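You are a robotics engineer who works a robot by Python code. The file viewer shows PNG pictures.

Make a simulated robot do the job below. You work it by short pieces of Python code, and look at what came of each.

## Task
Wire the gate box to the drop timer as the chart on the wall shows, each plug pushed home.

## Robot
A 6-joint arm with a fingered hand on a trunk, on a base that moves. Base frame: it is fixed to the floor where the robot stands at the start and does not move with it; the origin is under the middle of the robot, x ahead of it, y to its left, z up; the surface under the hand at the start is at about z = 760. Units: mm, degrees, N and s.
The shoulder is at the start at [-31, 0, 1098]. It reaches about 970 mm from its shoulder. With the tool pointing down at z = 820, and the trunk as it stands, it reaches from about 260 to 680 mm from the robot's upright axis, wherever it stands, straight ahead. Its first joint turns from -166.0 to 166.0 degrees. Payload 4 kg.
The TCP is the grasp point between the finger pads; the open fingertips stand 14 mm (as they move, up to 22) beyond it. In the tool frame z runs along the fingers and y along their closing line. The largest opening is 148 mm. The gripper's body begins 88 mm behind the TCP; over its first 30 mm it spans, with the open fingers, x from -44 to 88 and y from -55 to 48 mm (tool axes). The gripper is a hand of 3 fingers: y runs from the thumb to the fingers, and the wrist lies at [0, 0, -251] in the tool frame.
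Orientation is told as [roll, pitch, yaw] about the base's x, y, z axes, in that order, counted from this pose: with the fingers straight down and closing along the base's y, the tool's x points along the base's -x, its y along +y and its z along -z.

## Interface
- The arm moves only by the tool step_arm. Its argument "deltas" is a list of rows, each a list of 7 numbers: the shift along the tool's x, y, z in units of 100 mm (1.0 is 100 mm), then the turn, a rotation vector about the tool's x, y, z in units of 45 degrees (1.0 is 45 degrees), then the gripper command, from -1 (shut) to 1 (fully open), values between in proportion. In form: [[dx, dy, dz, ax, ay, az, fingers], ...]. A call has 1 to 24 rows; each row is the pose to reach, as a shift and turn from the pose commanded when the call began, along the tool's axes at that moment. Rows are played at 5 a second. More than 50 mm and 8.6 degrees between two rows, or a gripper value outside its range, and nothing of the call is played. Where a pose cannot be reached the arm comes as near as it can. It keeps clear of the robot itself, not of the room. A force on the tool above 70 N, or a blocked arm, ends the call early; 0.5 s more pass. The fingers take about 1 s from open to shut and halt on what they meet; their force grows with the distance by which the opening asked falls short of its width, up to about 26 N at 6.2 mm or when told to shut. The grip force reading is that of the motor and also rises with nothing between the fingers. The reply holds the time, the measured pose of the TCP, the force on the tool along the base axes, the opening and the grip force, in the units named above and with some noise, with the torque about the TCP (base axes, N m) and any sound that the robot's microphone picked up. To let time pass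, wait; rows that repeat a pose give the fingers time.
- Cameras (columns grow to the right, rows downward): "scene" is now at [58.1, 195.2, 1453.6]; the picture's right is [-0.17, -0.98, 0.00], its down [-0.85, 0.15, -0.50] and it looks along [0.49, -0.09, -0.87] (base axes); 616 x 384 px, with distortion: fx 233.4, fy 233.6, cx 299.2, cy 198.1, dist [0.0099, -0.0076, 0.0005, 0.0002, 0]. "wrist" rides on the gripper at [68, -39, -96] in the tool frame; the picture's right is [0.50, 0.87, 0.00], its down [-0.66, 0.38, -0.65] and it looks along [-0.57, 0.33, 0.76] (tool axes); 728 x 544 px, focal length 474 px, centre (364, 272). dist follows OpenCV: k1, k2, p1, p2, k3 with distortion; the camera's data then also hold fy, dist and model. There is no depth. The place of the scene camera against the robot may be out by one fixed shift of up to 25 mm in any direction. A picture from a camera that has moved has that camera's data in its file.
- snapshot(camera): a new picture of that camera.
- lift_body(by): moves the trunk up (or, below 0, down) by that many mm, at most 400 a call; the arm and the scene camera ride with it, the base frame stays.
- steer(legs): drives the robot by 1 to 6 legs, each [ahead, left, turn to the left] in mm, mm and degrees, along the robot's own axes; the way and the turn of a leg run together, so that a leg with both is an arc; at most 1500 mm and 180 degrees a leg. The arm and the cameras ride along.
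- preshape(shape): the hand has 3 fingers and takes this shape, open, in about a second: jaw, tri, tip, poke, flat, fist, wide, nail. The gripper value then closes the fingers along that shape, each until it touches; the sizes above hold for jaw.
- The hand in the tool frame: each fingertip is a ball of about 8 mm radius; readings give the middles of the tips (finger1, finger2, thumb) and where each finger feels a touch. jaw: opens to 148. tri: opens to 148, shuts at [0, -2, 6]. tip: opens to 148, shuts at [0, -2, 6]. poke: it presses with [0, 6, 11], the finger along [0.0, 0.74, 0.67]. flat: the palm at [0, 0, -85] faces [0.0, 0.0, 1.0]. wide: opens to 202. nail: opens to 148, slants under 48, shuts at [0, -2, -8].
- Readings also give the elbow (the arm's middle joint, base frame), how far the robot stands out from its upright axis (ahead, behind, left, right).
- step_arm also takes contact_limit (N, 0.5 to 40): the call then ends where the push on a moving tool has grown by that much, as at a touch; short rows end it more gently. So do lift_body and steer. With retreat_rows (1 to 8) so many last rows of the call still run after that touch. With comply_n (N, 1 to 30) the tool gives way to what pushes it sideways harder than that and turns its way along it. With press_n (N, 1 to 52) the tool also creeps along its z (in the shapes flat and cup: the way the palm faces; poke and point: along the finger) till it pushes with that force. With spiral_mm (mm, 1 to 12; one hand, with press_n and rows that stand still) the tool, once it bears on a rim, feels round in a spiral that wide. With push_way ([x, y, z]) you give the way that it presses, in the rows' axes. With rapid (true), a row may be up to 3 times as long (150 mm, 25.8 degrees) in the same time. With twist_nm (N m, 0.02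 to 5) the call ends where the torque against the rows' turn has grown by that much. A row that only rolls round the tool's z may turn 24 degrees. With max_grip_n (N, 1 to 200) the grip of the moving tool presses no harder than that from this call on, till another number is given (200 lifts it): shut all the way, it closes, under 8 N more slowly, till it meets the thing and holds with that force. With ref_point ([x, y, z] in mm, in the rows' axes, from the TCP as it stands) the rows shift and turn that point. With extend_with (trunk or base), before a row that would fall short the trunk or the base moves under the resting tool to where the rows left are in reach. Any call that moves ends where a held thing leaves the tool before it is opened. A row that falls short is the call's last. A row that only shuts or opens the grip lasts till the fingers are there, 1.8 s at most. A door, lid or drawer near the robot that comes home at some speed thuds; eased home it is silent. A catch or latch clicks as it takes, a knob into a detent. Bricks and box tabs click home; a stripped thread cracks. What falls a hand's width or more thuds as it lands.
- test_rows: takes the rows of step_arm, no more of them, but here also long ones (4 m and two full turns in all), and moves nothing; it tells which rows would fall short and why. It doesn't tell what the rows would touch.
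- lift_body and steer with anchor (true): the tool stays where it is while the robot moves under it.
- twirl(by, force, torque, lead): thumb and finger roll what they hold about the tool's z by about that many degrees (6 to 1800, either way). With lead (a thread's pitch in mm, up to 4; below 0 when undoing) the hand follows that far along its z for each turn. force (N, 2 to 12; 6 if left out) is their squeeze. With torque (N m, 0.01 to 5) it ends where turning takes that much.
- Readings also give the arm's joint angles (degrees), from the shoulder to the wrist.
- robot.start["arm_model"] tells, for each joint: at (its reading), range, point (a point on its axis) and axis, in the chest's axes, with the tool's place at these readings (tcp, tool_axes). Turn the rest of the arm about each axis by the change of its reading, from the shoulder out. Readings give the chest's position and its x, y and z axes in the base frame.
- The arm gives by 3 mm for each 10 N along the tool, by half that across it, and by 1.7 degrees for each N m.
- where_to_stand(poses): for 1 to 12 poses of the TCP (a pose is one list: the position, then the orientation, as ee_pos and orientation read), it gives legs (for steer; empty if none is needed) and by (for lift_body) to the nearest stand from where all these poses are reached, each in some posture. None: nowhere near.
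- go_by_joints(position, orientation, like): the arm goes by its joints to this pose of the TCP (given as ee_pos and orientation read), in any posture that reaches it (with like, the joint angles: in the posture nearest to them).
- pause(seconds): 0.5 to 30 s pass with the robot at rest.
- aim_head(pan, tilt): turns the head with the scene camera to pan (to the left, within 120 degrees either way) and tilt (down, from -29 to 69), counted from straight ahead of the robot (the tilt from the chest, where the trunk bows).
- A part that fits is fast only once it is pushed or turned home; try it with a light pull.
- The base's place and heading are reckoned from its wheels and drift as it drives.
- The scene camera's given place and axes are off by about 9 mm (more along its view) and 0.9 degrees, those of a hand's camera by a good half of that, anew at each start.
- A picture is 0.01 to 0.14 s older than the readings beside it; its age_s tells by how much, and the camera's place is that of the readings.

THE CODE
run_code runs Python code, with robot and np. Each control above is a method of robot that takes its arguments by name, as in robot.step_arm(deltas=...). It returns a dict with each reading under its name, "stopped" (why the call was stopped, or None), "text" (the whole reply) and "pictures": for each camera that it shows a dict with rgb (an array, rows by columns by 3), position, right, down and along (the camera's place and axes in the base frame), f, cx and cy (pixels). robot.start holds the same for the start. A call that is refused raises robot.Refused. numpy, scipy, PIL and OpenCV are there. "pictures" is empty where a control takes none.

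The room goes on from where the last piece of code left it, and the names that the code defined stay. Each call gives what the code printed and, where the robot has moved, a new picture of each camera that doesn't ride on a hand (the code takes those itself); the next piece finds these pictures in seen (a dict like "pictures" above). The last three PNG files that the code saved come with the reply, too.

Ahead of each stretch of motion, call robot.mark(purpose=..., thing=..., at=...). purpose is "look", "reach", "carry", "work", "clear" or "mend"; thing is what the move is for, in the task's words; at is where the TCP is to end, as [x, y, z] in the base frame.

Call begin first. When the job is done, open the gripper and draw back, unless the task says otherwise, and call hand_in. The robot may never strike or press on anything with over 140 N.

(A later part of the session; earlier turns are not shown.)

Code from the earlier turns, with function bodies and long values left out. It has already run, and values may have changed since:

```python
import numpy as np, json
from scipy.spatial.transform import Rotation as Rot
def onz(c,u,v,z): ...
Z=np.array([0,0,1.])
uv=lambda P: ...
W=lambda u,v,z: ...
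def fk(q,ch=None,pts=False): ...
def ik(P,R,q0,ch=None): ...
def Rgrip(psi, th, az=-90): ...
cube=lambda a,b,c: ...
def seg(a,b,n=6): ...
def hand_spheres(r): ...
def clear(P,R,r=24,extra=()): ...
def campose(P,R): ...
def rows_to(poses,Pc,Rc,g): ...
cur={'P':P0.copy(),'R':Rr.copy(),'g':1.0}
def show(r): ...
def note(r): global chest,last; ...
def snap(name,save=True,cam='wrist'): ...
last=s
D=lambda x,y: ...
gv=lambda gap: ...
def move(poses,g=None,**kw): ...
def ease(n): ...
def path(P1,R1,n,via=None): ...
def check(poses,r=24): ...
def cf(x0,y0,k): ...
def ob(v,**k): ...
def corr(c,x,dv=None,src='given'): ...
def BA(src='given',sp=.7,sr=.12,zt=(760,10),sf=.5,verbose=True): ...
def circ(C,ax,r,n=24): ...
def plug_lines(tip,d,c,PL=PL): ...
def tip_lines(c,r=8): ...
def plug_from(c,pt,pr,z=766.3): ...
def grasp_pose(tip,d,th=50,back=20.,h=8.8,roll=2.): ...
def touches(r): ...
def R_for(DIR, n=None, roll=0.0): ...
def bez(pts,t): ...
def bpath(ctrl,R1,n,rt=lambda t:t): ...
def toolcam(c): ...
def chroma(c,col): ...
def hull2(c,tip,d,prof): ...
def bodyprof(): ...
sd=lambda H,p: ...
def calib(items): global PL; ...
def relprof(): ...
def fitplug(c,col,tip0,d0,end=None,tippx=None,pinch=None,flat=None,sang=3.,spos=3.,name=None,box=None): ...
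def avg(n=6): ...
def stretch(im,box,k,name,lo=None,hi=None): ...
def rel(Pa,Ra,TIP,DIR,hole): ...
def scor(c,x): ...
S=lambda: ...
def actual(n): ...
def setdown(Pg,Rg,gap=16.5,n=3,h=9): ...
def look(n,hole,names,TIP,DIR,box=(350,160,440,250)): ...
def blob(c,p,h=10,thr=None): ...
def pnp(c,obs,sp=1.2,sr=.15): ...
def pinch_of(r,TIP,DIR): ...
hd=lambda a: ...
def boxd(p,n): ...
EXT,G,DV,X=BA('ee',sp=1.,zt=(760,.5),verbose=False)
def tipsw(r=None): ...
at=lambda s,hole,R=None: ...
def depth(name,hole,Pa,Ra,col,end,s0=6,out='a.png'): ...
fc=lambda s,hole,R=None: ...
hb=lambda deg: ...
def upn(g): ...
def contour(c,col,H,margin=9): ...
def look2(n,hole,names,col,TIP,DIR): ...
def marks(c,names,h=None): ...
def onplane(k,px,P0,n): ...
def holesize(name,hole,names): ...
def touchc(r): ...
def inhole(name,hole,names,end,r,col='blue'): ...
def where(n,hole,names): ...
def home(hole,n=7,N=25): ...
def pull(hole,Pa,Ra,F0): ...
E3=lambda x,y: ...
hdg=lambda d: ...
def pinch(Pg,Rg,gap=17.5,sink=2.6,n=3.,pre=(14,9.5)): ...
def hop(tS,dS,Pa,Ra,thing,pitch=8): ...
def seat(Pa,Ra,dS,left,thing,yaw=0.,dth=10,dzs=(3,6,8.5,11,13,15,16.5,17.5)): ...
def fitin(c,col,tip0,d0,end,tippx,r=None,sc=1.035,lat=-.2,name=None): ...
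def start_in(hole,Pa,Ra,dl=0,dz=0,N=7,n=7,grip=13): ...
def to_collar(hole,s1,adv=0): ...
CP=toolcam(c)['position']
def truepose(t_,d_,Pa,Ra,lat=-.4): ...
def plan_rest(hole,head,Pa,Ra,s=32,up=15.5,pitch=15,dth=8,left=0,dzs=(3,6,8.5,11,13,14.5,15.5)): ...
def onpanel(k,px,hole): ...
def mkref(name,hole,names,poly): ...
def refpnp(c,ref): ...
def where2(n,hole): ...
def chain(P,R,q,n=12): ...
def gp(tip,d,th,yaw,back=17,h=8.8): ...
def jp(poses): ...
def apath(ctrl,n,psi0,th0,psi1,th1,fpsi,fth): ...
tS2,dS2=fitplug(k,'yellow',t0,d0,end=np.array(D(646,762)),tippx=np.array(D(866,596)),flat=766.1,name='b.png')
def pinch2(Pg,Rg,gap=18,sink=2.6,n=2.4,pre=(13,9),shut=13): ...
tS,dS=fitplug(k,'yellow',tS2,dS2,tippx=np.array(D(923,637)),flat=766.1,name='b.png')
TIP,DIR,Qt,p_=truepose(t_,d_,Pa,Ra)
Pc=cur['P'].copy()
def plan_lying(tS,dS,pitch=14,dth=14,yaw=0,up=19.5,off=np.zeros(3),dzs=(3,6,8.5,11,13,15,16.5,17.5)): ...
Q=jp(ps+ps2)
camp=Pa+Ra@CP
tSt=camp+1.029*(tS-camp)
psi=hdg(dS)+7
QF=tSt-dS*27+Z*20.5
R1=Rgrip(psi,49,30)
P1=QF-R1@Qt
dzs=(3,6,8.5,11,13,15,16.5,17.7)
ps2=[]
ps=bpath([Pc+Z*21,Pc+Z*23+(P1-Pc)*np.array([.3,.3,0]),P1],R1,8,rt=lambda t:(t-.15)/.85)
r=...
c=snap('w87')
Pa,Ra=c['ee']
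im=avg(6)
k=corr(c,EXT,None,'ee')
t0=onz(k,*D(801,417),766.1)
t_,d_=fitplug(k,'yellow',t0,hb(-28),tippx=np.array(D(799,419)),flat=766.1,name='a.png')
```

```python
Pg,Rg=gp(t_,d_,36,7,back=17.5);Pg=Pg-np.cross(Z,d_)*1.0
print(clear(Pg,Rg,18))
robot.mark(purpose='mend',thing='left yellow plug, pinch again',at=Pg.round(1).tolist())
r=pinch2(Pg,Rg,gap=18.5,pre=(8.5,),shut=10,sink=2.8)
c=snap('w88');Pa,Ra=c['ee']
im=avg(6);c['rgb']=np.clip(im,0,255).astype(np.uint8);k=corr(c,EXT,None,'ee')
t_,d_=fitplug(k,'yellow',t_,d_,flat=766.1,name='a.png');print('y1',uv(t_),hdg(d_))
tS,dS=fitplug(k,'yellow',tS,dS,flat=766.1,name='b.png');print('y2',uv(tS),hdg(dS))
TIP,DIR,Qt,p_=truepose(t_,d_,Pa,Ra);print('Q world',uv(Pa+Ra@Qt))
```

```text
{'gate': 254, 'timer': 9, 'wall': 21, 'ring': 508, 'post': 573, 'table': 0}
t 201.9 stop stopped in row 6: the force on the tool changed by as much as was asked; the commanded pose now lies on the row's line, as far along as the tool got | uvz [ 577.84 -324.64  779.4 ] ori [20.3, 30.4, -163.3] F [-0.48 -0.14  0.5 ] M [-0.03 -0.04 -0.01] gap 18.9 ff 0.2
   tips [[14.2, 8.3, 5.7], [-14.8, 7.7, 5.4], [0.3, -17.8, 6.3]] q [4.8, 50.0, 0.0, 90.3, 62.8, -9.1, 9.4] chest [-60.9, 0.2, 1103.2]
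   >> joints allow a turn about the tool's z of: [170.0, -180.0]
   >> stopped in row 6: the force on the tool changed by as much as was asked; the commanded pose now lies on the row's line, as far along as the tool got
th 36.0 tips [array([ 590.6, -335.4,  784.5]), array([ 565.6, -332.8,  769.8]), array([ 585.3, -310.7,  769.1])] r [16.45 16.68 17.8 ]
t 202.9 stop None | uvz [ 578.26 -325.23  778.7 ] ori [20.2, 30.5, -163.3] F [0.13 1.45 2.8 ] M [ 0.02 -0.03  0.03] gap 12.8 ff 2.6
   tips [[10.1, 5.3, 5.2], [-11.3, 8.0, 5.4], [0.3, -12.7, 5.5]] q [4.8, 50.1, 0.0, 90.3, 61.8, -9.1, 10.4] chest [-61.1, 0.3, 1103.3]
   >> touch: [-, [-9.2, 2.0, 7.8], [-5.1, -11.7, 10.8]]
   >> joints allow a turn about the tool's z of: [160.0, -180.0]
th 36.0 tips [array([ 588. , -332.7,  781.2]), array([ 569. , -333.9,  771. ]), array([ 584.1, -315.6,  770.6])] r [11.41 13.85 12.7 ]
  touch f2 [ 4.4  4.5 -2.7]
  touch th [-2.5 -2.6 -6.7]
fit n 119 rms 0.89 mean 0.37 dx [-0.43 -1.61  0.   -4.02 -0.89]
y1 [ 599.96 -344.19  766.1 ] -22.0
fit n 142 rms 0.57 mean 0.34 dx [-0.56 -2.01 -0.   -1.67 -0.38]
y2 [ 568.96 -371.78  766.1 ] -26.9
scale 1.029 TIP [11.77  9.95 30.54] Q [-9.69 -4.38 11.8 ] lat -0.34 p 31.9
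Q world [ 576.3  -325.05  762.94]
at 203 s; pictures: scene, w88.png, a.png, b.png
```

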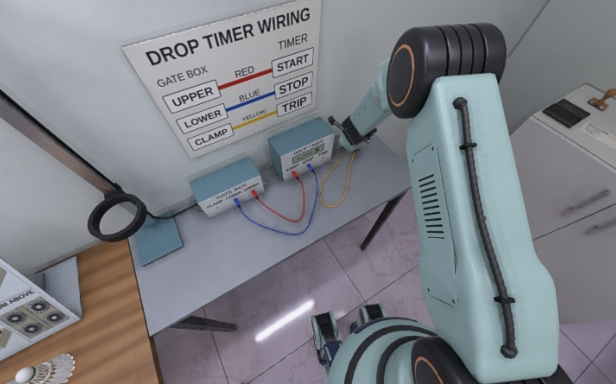

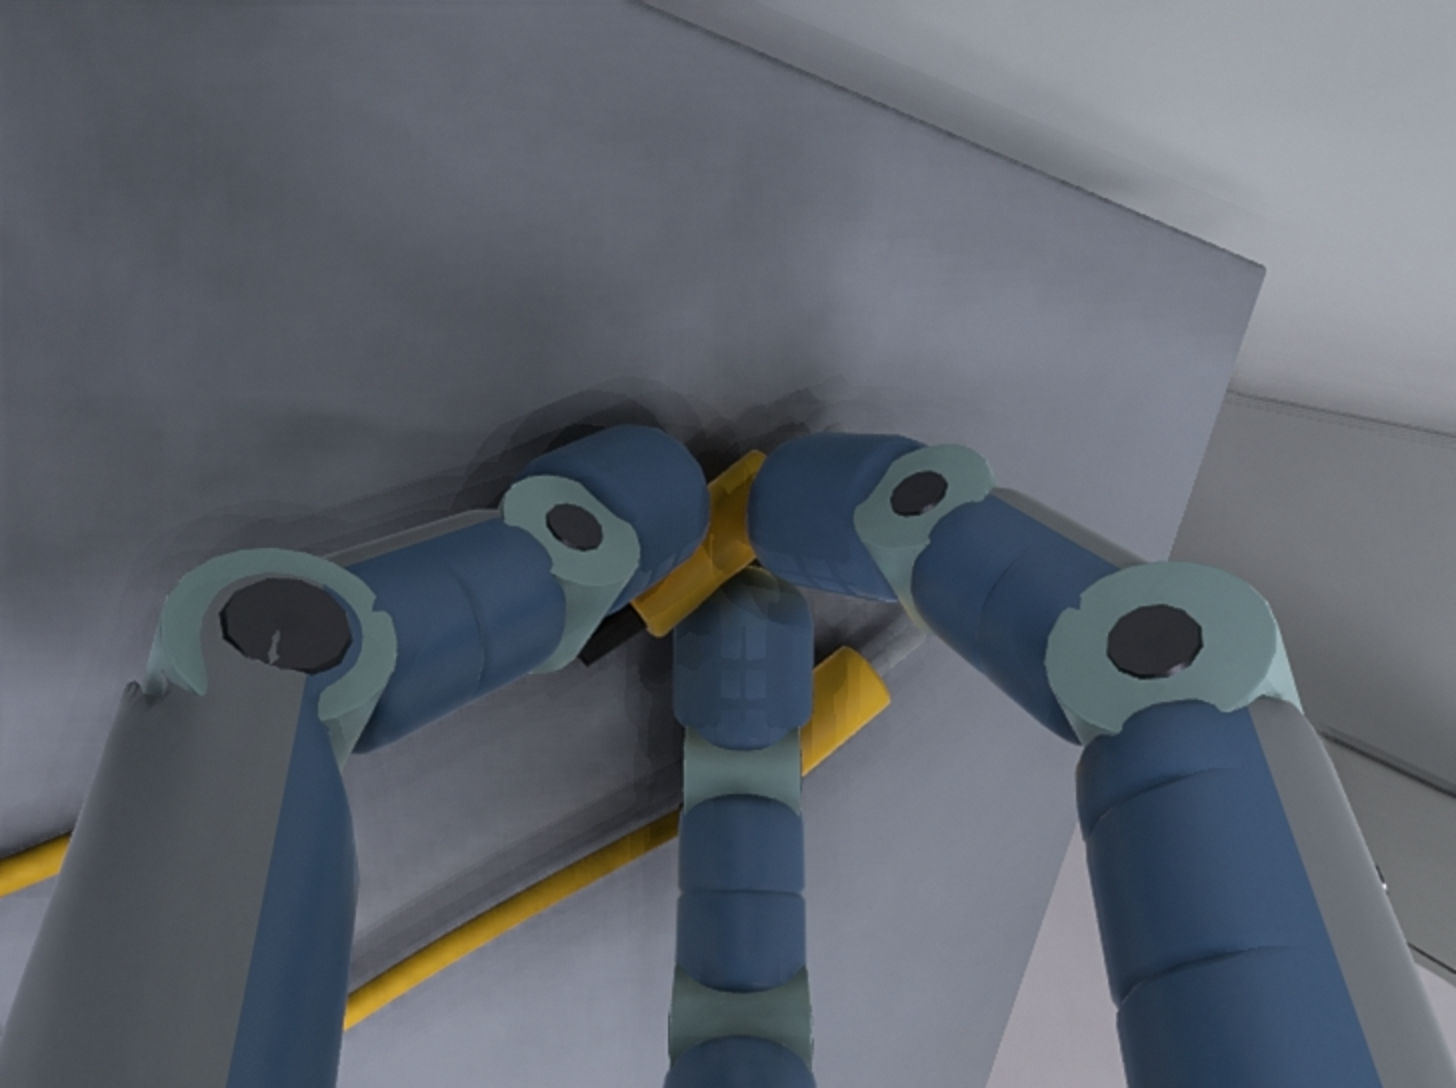

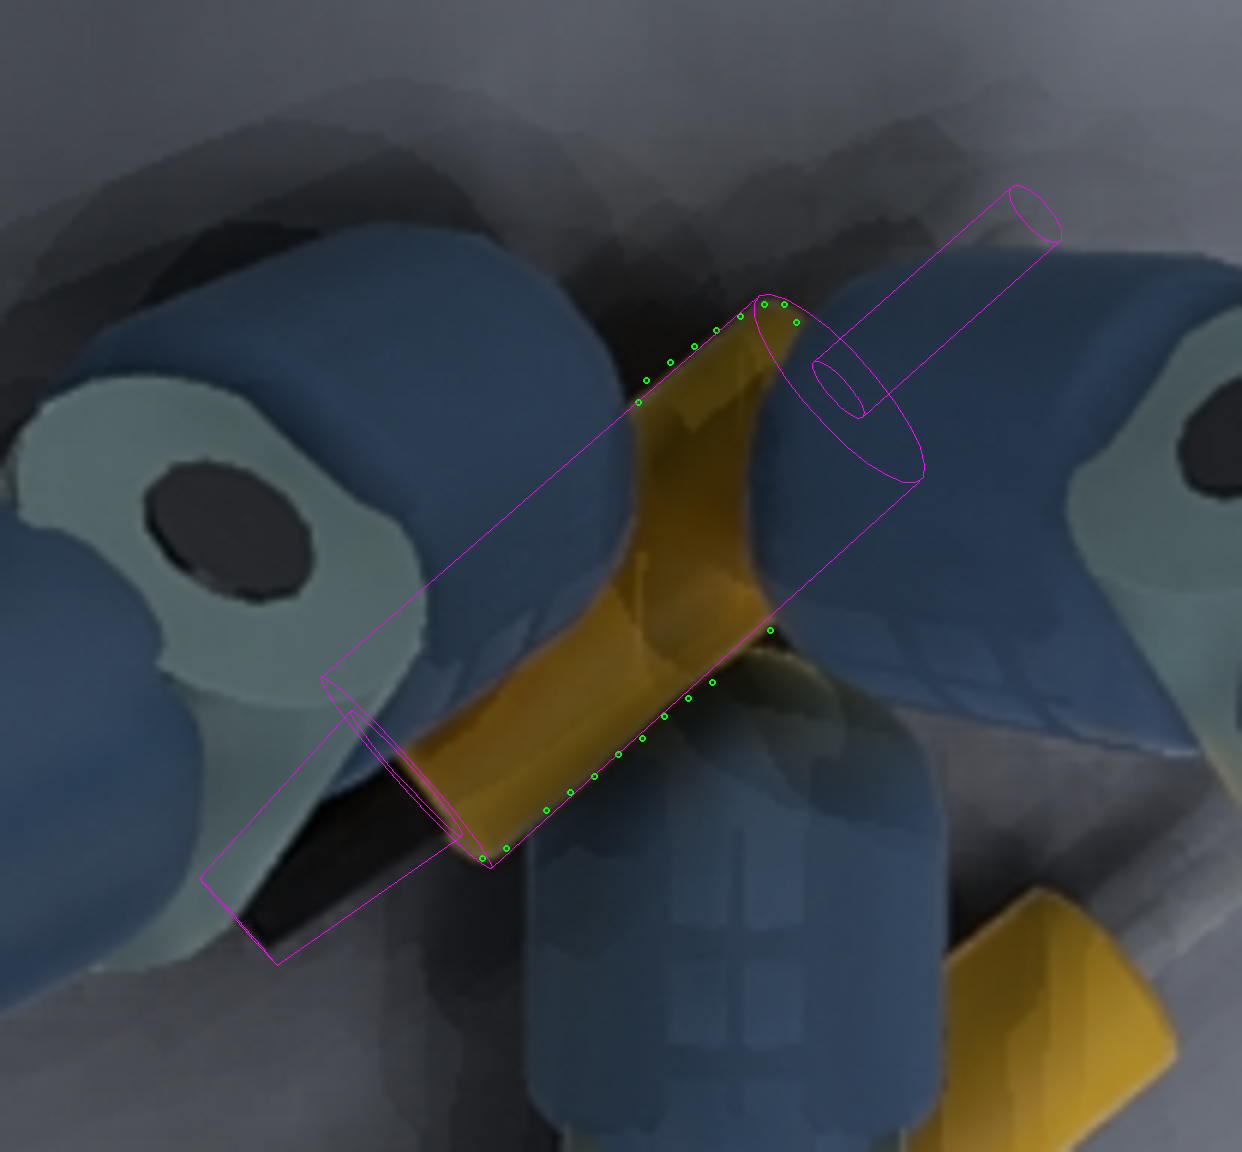

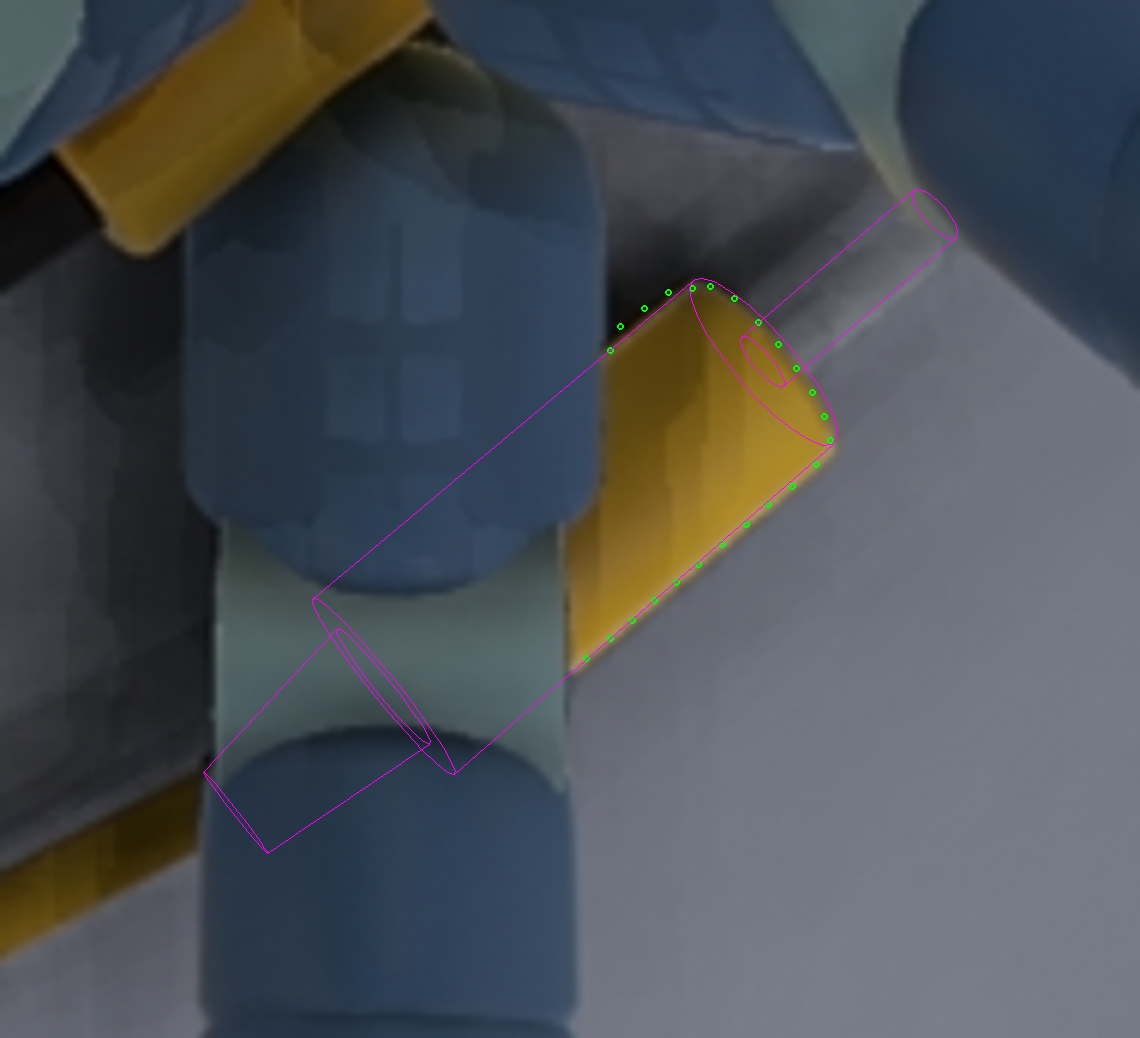

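```python
Pc=cur['P'].copy();print(uv(Pc))
r=move([(Pc-Z*dz,Rg) for dz in(1.8,3.2,3.2)]);tipsw()
c=snap('w89');Pa,Ra=c['ee']
im=avg(6);c['rgb']=np.clip(im,0,255).astype(np.uint8);k=corr(c,EXT,None,'ee')
t_,d_=fitplug(k,'yellow',t_,d_,flat=766.1);print('y1',uv(t_),hdg(d_))
tS,dS=fitplug(k,'yellow',tS,hb(-29),flat=766.1,sang=.5);print('y2',uv(tS),hdg(dS))
TIP,DIR,Qt,p_=truepose(t_,d_,Pa,Ra);print('Q world',uv(Pa+Ra@Qt))
```

```text
[ 577.84 -324.64  776.6 ]
t 203.7 stop None | uvz [ 578.29 -325.14  778.3 ] ori [20.4, 30.8, -163.3] F [ 1.    1.76 10.9 ] M [ 0.05 -0.09 -0.03] gap 12.1 ff 2.8
   tips [[9.5, 5.3, 4.9], [-11.8, 7.7, 6.3], [0.3, -12.7, 5.5]] q [4.8, 50.3, 0.0, 90.3, 59.5, -9.3, 12.7] chest [-61.0, -0.1, 1102.9]
   >> touch: [[6.5, 5.2, 13.1], [-8.8, 1.8, 7.9], [-4.4, -12.0, 11.6]]
   >> joints allow a turn about the tool's z of: [160.0, -190.0]
th 36.4 tips [array([ 587.3, -332.5,  780.8]), array([ 569.1, -333.9,  769.5]), array([ 584.2, -315.6,  770.2])] r [10.88 14.09 12.7 ]
  touch f1 [ 1.2 -2.9 -8.2]
  touch f2 [ 4.8  4.6 -1.5]
  touch th [-1.4 -2.7 -7.1]
fit n 115 rms 0.88 mean 0.33 dx [ 0.1  -0.2  -0.   -0.34 -0.08]
y1 [ 600.11 -344.26  766.1 ] -21.6
fit n 147 rms 0.62 mean 0.45 dx [-0.69 -1.14  0.   -0.5  -0.1 ]
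y2 [ 568.13 -372.42  766.1 ] -28.5
scale 1.027 TIP [12.1   9.96 30.18] Q [-9.41 -4.11 11.26] lat -0.44 p 31.9
Q world [ 576.34 -325.07  763.18]
at 204 s; pictures: scene, w89.png
```

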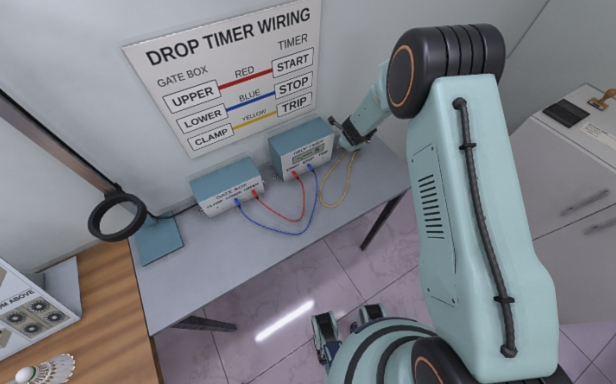

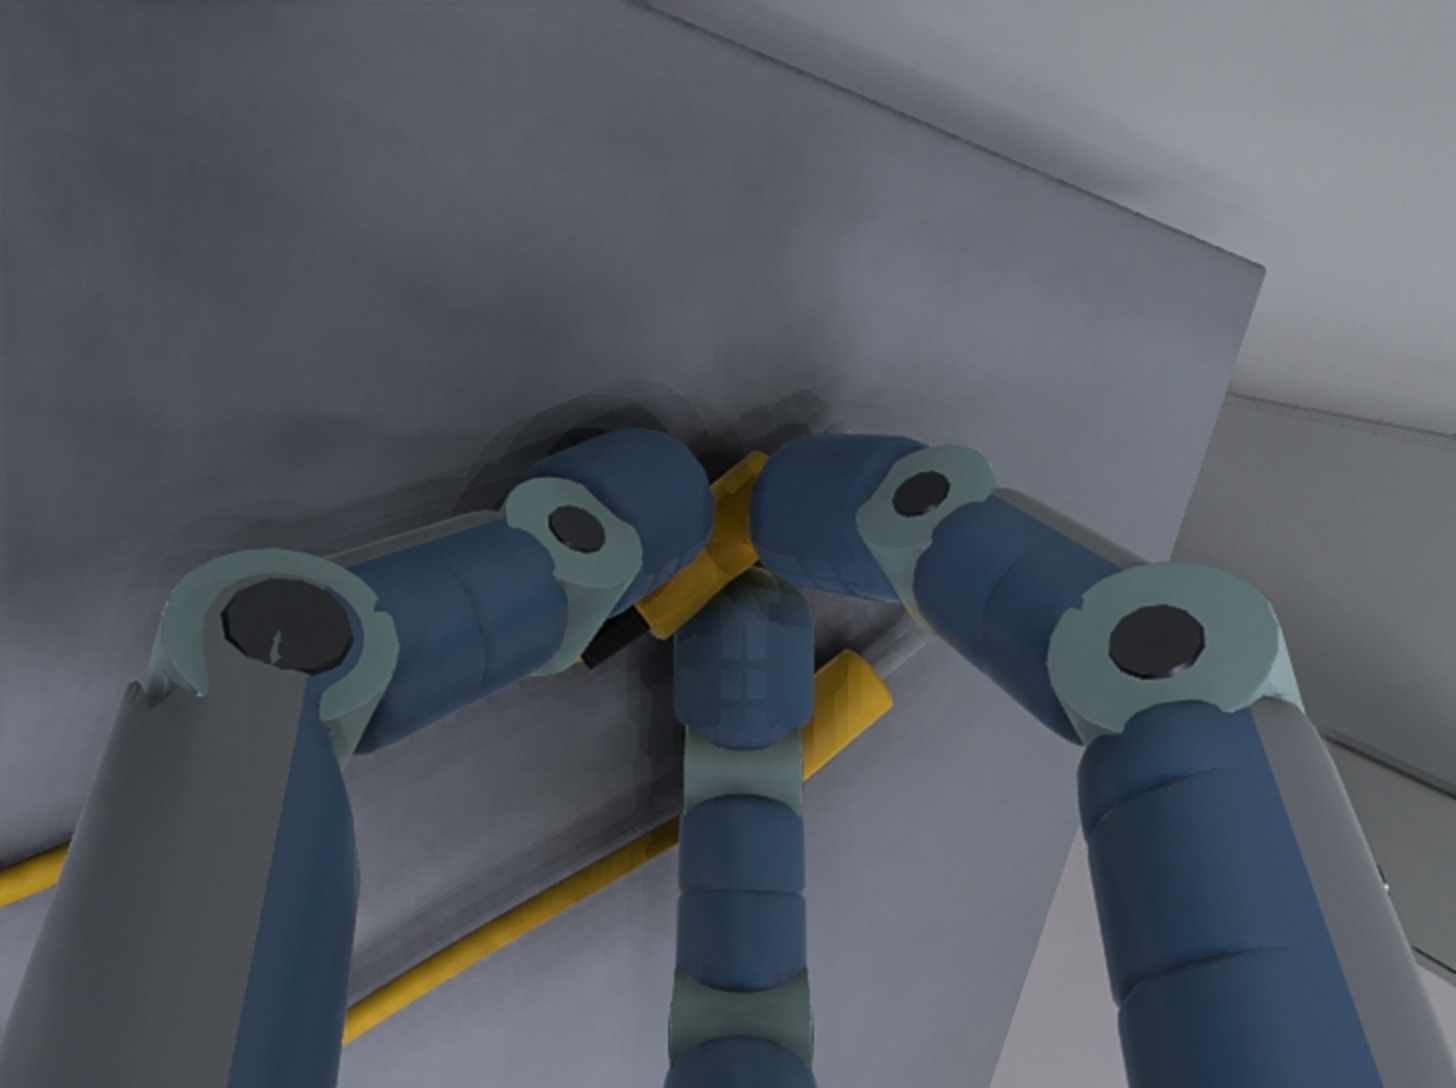

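```python
Mt=np.array([-5.75,-2.5,5.9]);Pc=cur['P']+Z*3.9;M0=Pc+Rg@Mt;psi0=hdg(Rg[:,2]);ps=[(Pc,Rg)]
for t in np.minimum(ease(7),1):
    R=Rgrip(psi0-2*t,36+11*t**1.4,30);ps.append((M0+W(12,-22,-.6)*t-R@Mt,R))
check(ps,13);print([clear(P,R,13)['timer'] for P,R in ps])
robot.mark(purpose='mend',thing='left yellow plug, slide it clear of the timer for a flatter pinch',at=ps[-1][0].round(1).tolist())
r=move(ps);tipsw()
c=snap('w90');Pa,Ra=c['ee']
```

```text
clear {'gate': 240, 'timer': 9, 'wall': 21, 'ring': 483, 'post': 555, 'table': 0} step [4.2 2.2] q min [  4.74  50.33   0.    89.97  31.32 -22.39  11.8 ] max [ 4.96 53.17  0.   91.73 60.59 -8.88 42.55]
[9, 10, 12, 13, 15, 16, 17, 17]
t 206.3 stop None | uvz [ 589.56 -345.74  778.1 ] ori [28.4, 39.0, -160.9] F [-1.14  0.65  3.8 ] M [ 0.05  0.01 -0.01] gap 11.4 ff 2.1
   tips [[9.5, 5.3, 4.9], [-11.4, 6.9, 5.7], [0.3, -12.7, 5.5]] q [4.7, 52.9, 0.0, 91.7, 32.1, -22.1, 41.6] chest [-60.0, -0.1, 1102.9]
   >> touch: [-, [-9.8, 1.6, 7.3], [-3.7, -11.0, 9.0]]
   >> joints allow a turn about the tool's z of: [130.0, -210.0]
th 46.9 tips [array([ 597.8, -353. ,  782.7]), array([ 581.5, -354.3,  769.6]), array([ 596.9, -337.4,  769.8])] r [10.88 13.33 12.7 ]
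  touch f2 [ 3.8  3.8 -2. ]
  touch th [-1.8 -3.1 -4.3]
at 206 s; pictures: scene, w90.png
```

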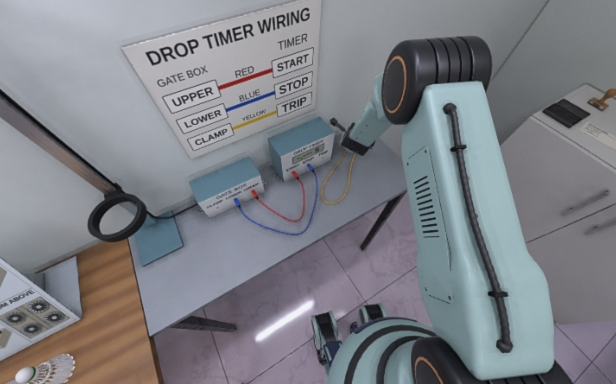

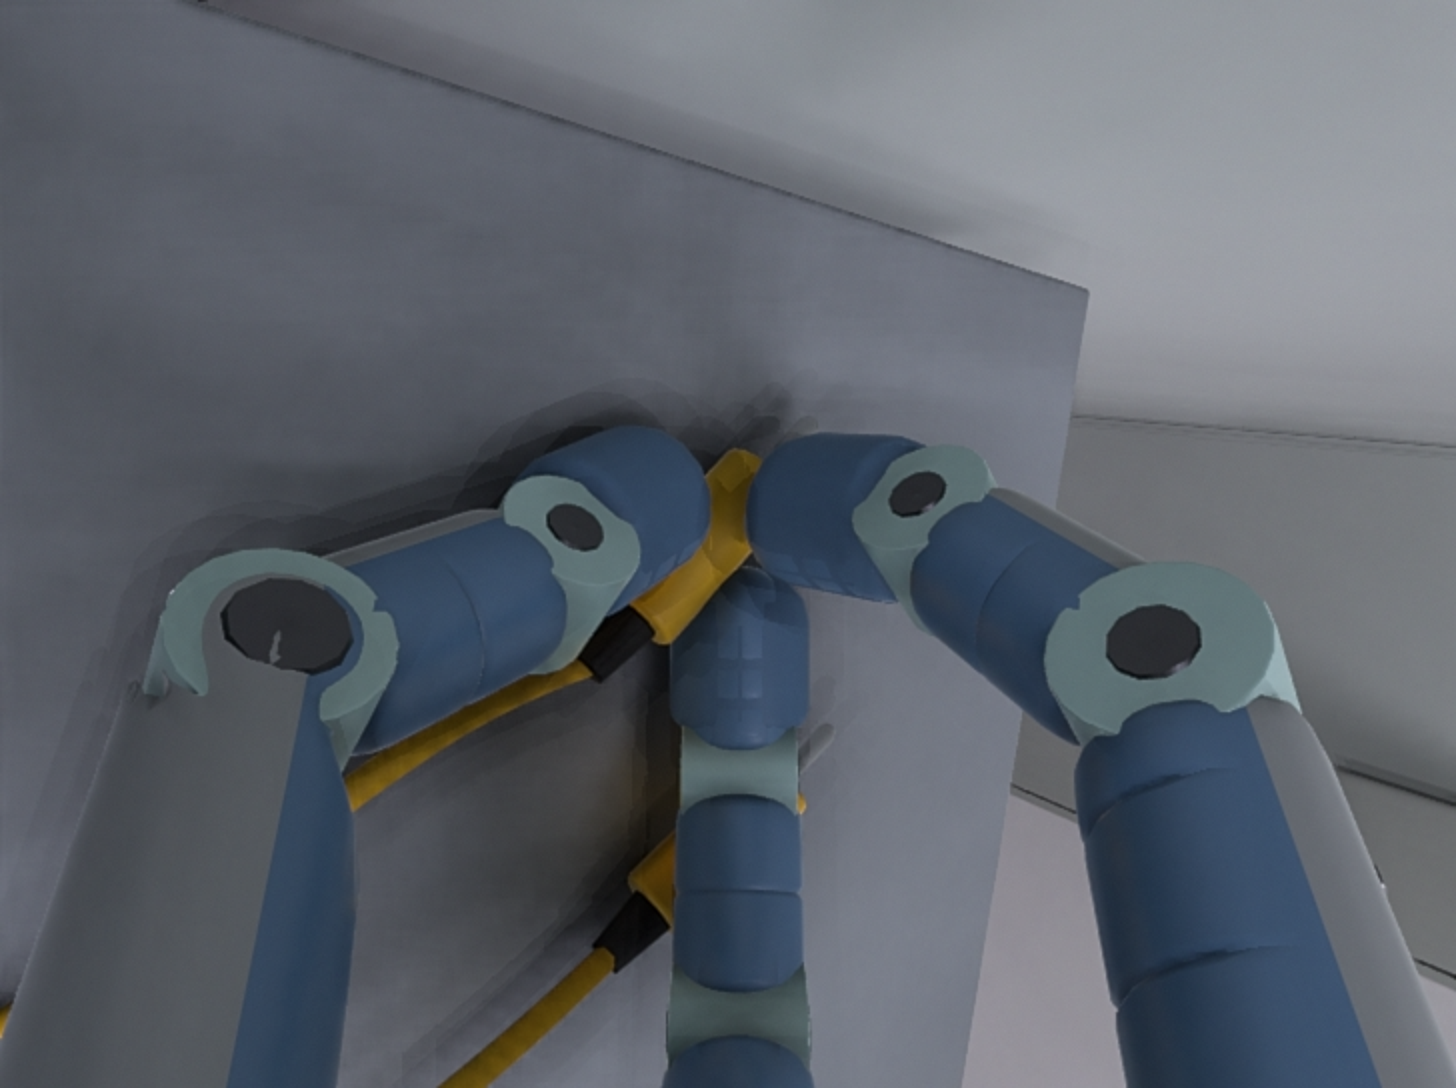

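```python
Pc,Rg=cur['P'].copy(),cur['R'];print(uv(Pc))
robot.mark(purpose='reach',thing='left yellow plug, pinch low on the barrel',at=(Pc-Z*.6).round(1).tolist())
r=move([(Pc+Z*.6,Rg),(Pc+Z*.6,Rg),(Pc,Rg),(Pc-Z*.6,Rg),(Pc-Z*.6,Rg),(Pc-Z*.6,Rg)],g=[gv(18)]*3+[gv(10)]*3,max_grip_n=2.4);tipsw()
c=snap('w91');Pa,Ra=c['ee']
T_=np.array(last['fingertips']);print('spread',np.linalg.norm(T_[1]-T_[2]))
```

```text
[ 588.61 -345.6   776.84]
t 208.6 stop None | uvz [ 589.63 -346.09  777.7 ] ori [28.2, 39.1, -160.8] F [0.14 1.77 4.4 ] M [ 0.05 -0.04  0.01] gap 14.8 ff 2.2
   tips [[10.2, 5.8, 4.6], [-12.8, 8.2, 5.3], [0.0, -13.7, 4.8]] q [4.8, 53.0, 0.0, 91.6, 31.8, -22.1, 41.9] chest [-60.1, -0.0, 1102.9]
   >> mean force: [-0.88, 1.74, 4.15]
   >> touch: [-, [-10.0, 2.2, 7.4], [-5.8, -13.1, 9.7]]
   >> joints allow a turn about the tool's z of: [130.0, -210.0]
th 46.8 tips [array([ 598.1, -353.6,  783.1]), array([ 579.9, -355.5,  769. ]), array([ 596.7, -336.5,  769.4])] r [11.73 15.2  13.7 ]
  touch f2 [ 5.3  4.1 -1.9]
  touch th [-2.  -2.8 -6.8]
spread 25.371243564319034
at 209 s; pictures: scene, w91.png
```

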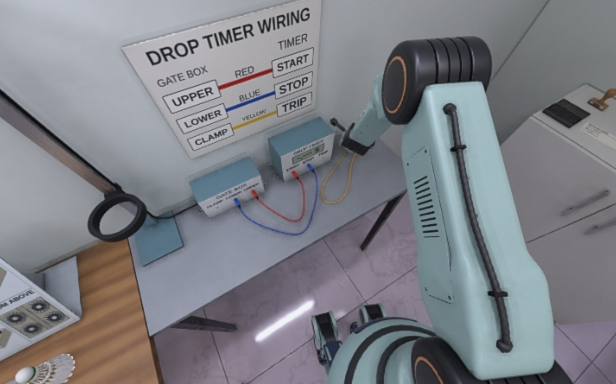

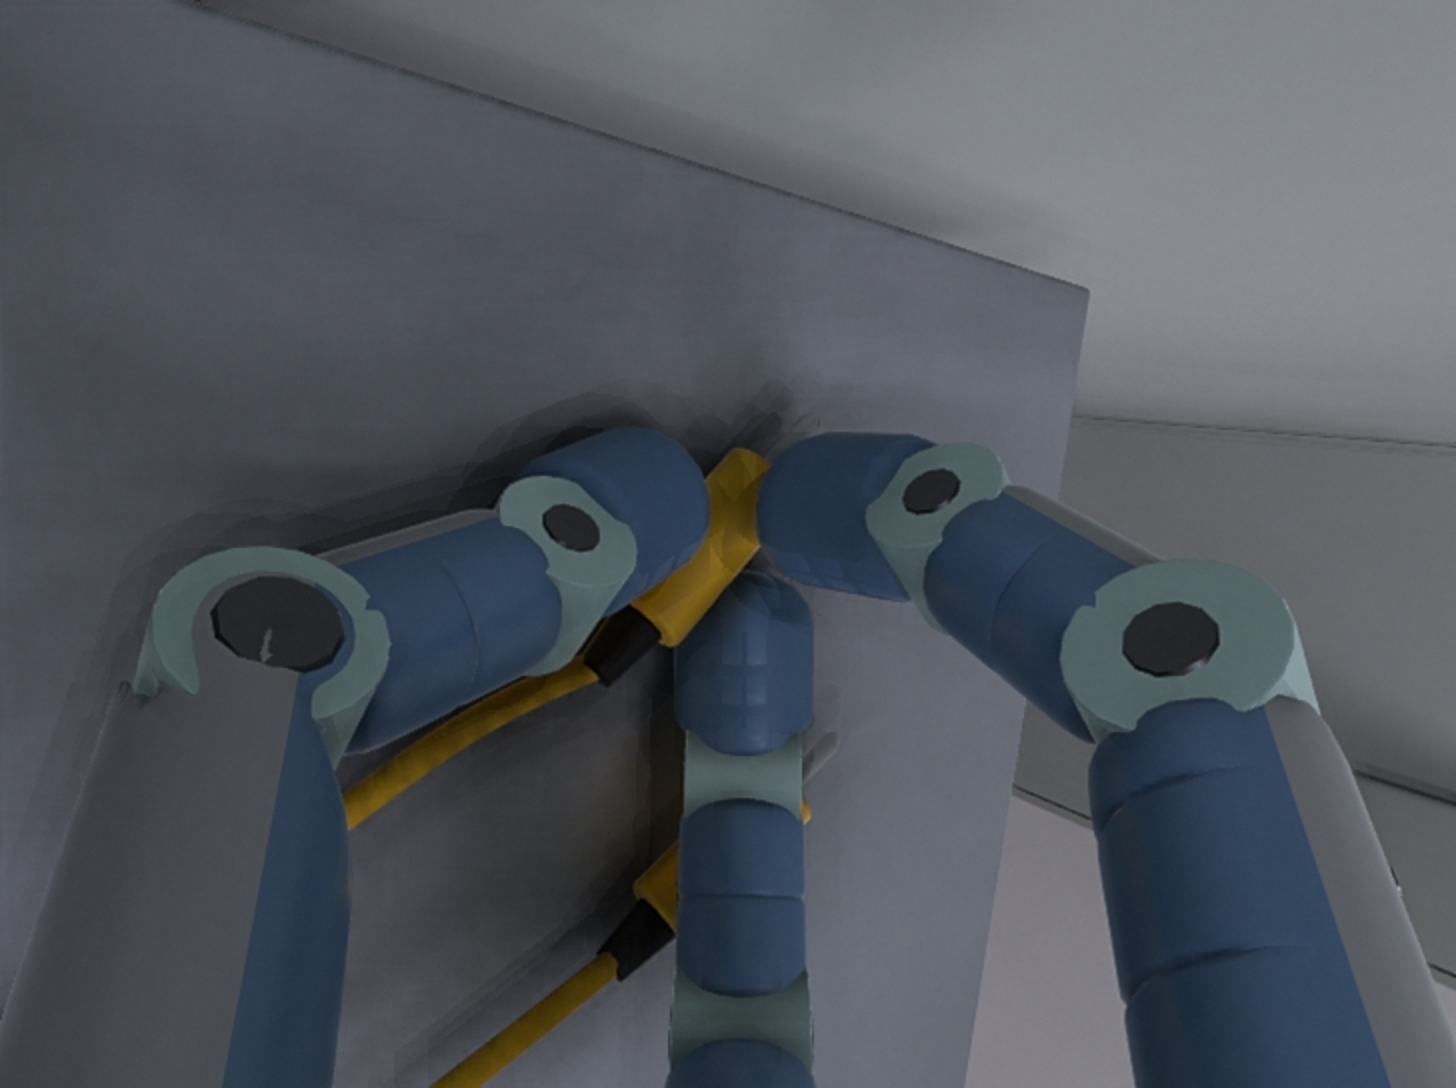

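```python
im=avg(6);c['rgb']=np.clip(im,0,255).astype(np.uint8);k=corr(c,EXT,None,'ee')
t0,d0=plug_from(k,D(818,422),D(595,671))
t_,d_=fitplug(k,'yellow',t0,d0,end=np.array(D(595,671)),flat=766.1,name='a.png');print('y1',uv(t_),hdg(d_))
t0,d0=plug_from(k,D(837,737),D(611,965))
tS,dS=fitplug(k,'yellow',t0,d0,end=np.array(D(611,965)),tippx=np.array(D(835,739)),flat=766.1,name='b.png');print('y2',uv(tS),hdg(dS))
TIP,DIR,Qt,p_=truepose(t_,d_,Pa,Ra);print('Q world',uv(Pa+Ra@Qt),'hand heading',hdg(Ra[:,2]))
sc_=np.linalg.norm(TIP-CP)/np.linalg.norm(Ra.T@(t_-Pa)-CP)
camp=Pa+Ra@CP;tSt=camp+sc_*(tS-camp);print('y2 true',uv(tSt))
cur.update(P=Pa-Z*.8,R=Ra);Pc=cur['P'].copy()
psi=hdg(dS)+hdg(Ra[:,2])-hdg(d_)+2;QF=tSt-dS*27+Z*19.5;R1=Rgrip(psi,54,30);P1=QF-R1@Qt
dzs=(3,6,8.5,11,13,15,16.5,17.5);ps2=[]
for i,dz in enumerate(dzs):
    R=Rgrip(psi,54+10*min(1,max(i-1,0)/4),30);ps2.append((QF-Z*dz-R@Qt,R))
ps=bpath([Pc+Z*20,Pc+Z*22+(P1-Pc)*np.array([.3,.3,0]),P1],R1,7,rt=lambda t:(t-.15)/.85)
check(ps+ps2,13);print('plug dir at rest',uv(R1@DIR),uv(dS),psi)
for (P,R) in ps+ps2: print('Q',uv(P+R@Qt).round(1),'f2',uv(P+R@np.array(last['fingertips'][1])).round(1),clear(P,R,13)['timer'])
```

```text
plug [ 611.5  -366.42  766.3 ] heading -23.8 len 49.3
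fit n 141 rms 0.57 mean 0.35 dx [-0.08 -0.08 -0.2  -1.95 -0.43]
y1 [ 612.77 -366.24  766.1 ] -21.8
plug [ 560.93 -379.47  766.3 ] heading -34.5 len 49.3
fit n 42 rms 0.3 mean 0.2 dx [-0.08  0.56 -0.2   1.1   0.25]
y2 [ 561.   -379.96  766.09] -35.7
scale 1.03 TIP [ 9.33  7.23 33.83] Q [-10.42  -4.7    9.22] lat -0.32 p 33.7
Q world [ 588.07 -346.26  763.1 ] hand heading -21.2
y2 true [ 559.51 -383.31  763.09]
clear {'gate': 203, 'timer': 11, 'wall': 23, 'ring': 449, 'post': 534, 'table': 1} step [11.1  2.9] q min [  1.79  50.78   0.    92.03  32.09 -52.25  39.68] max [  4.78  57.19   0.   100.31  41.53 -21.86  51.2 ]
plug dir at rest [ 0.57 -0.81  0.12] [ 0.55 -0.84 -0.  ] -33.10000000000001
Q [ 587.7 -346.4  767.8] f2 [ 579.5 -355.6  773.7] 18
Q [ 585.8 -347.1  773.8] f2 [ 577.4 -356.1  779.8] 17
Q [ 581.4 -348.7  778.8] f2 [ 572.5 -357.3  784.7] 16
Q [ 573.8 -351.3  781.8] f2 [ 564.5 -359.3  787.7] 17
Q [ 563.9 -354.5  783. ] f2 [ 554.1 -362.1  788.9] 21
Q [ 553.4 -357.9  783. ] f2 [ 543.3 -365.   788.9] 23
Q [ 544.7 -360.8  782.6] f2 [ 534.3 -367.5  788.4] 25
Q [ 544.7 -360.8  779.6] f2 [ 534.3 -367.5  785.4] 25
Q [ 544.7 -360.8  776.6] f2 [ 534.3 -367.5  782.4] 25
Q [ 544.7 -360.8  774.1] f2 [ 534.2 -367.3  779.9] 22
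Q [ 544.7 -360.8  771.6] f2 [ 534.  -367.1  777.4] 18
Q [ 544.7 -360.8  769.6] f2 [ 533.9 -366.9  775.3] 14
Q [ 544.7 -360.8  767.6] f2 [ 533.7 -366.7  773.3] 11
Q [ 544.7 -360.8  766.1] f2 [ 533.7 -366.7  771.8] 11
Q [ 544.7 -360.8  765.1] f2 [ 533.7 -366.7  770.8] 11
at 209 s; pictures: a.png, b.png
```

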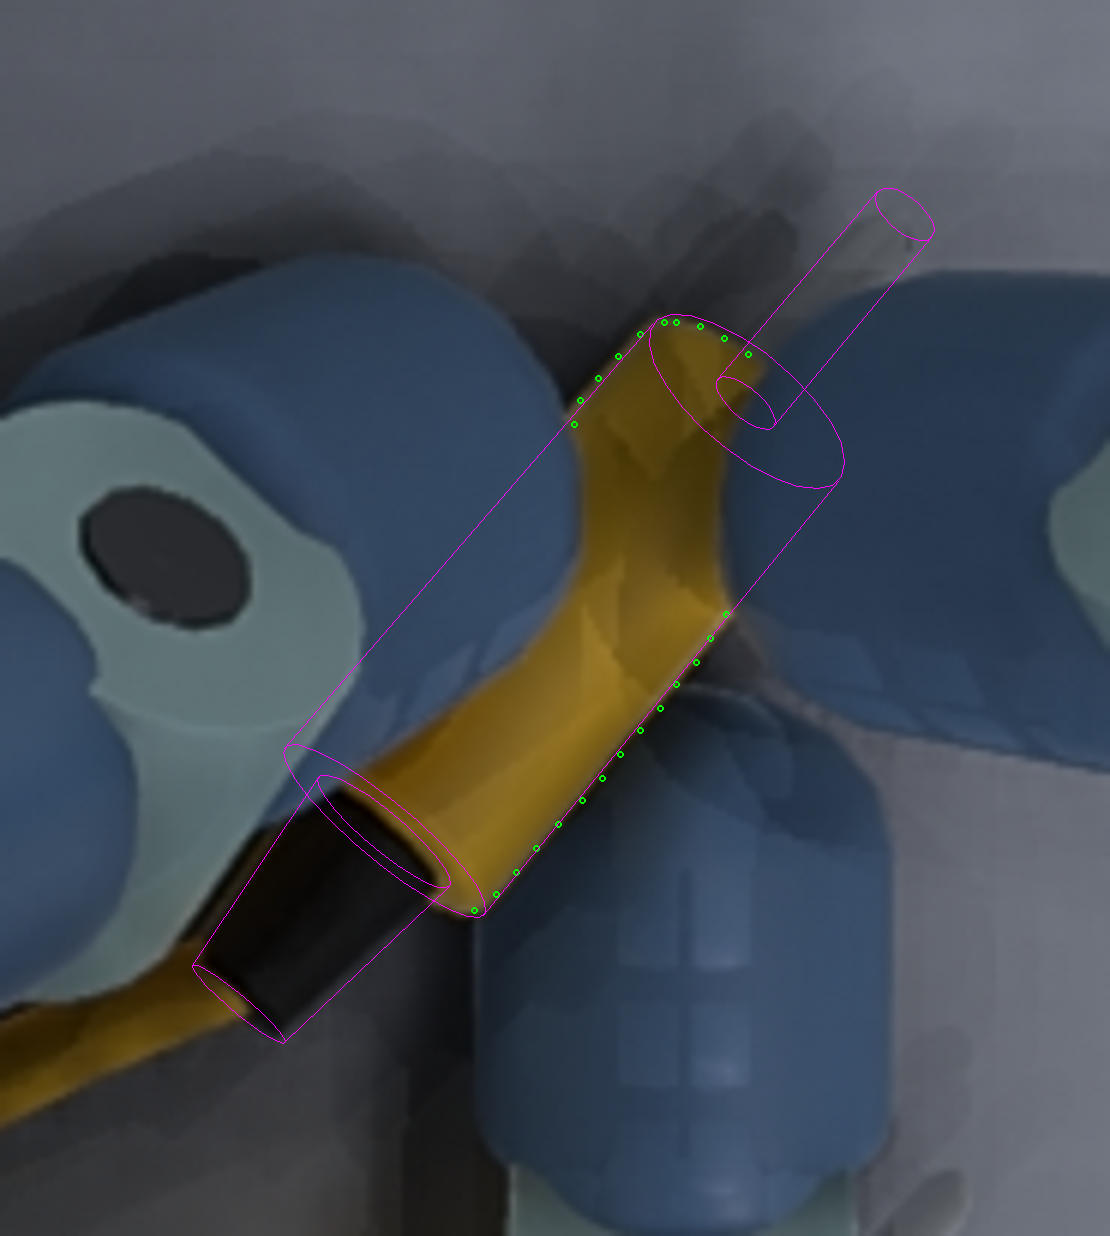

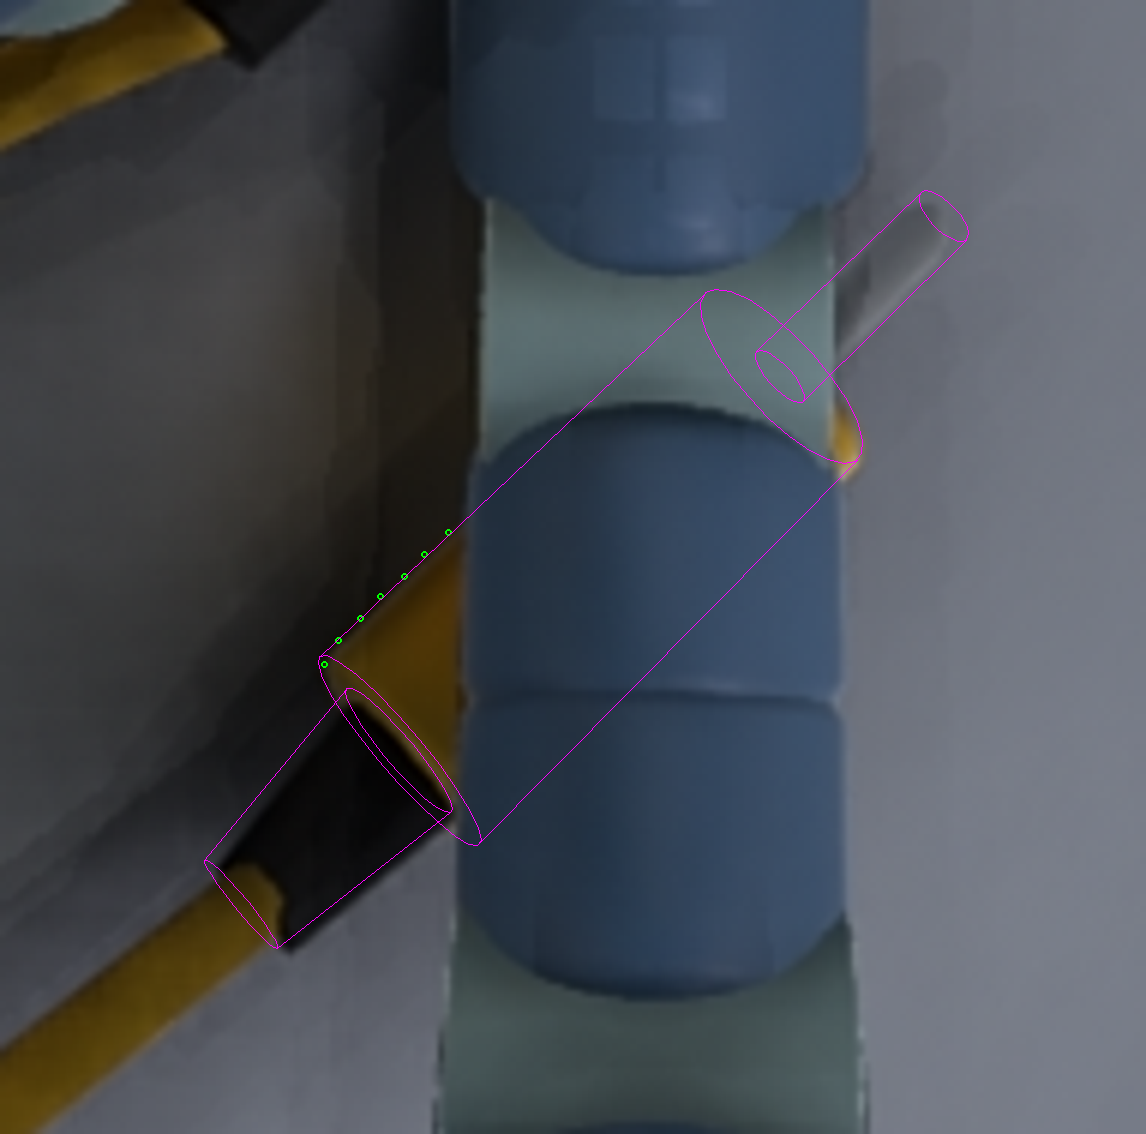

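```python
psi=-31.5;QF=tSt-dS*28-np.cross(Z,dS)*.4+Z*19.5;R1=Rgrip(psi,54,30);P1=QF-R1@Qt;ps2=[]
for i,dz in enumerate(dzs):
    R=Rgrip(psi,54+10*min(1,max(i-1,0)/4),30);ps2.append((QF-Z*dz-R@Qt,R))
ps=bpath([Pc+Z*20,Pc+Z*22+(P1-Pc)*np.array([.3,.3,0]),P1],R1,7,rt=lambda t:(t-.15)/.85)
robot.mark(purpose='carry',thing='left yellow plug, onto its partner as a rest',at=P1.round(1).tolist())
r=move(ps)
if r['stopped'] is None and r['touch'][1] is not None:
    robot.mark(purpose='work',thing='seat the yellow plug deeper in the fingers',at=ps2[-1][0].round(1).tolist())
    r=move(ps2,contact_limit=9)
tipsw()
c=snap('w92');Pa,Ra=c['ee']
```

```text
t 210.4 stop None | uvz [ 544.44 -358.63  797.8 ] ori [35.0, 44.6, -166.8] F [ 0.58 -0.44 -0.4 ] M [ 0.03  0.01 -0.01] gap 13.6 ff 2.3
   tips [[10.2, 5.8, 4.6], [-11.9, 6.9, 6.6], [0.0, -13.7, 4.8]] q [3.6, 50.7, 0.0, 100.5, 38.6, -37.2, 45.2] chest [-59.7, -0.2, 1103.0]
   >> touch: [-, [-9.8, 1.2, 8.5], [-5.1, -9.1, 7.6]]
   >> joints allow a turn about the tool's z of: [120.0, -210.0]
t 212.2 stop None | uvz [ 541.65 -356.7   781.2 ] ori [46.4, 51.3, -158.3] F [-0.28  0.11  3.  ] M [-0.03 -0.01 -0.01] gap 14.2 ff 2.3
   tips [[11.2, 5.7, 5.2], [-11.6, 6.3, 6.0], [0.0, -13.7, 4.8]] q [2.3, 57.0, 0.0, 100.9, 33.5, -52.9, 52.1] chest [-60.1, -0.1, 1103.0]
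   >> touch: [[7.0, 4.4, 8.1], [-7.6, 1.9, 5.3], [-2.9, -8.0, 4.8]]
   >> joints allow a turn about the tool's z of: [120.0, -220.0]
th 64.5 tips [array([ 548.3, -364.3,  790.3]), array([ 534.2, -365.5,  772.4]), array([ 551.9, -350.6,  772.9])] r [12.57 13.2  13.7 ]
  touch f1 [-0.3 -1.2 -5.1]
  touch f2 [4.6 3.6 1.4]
  touch th [-5.  -4.   0.3]
at 212 s; pictures: scene, w92.png
```

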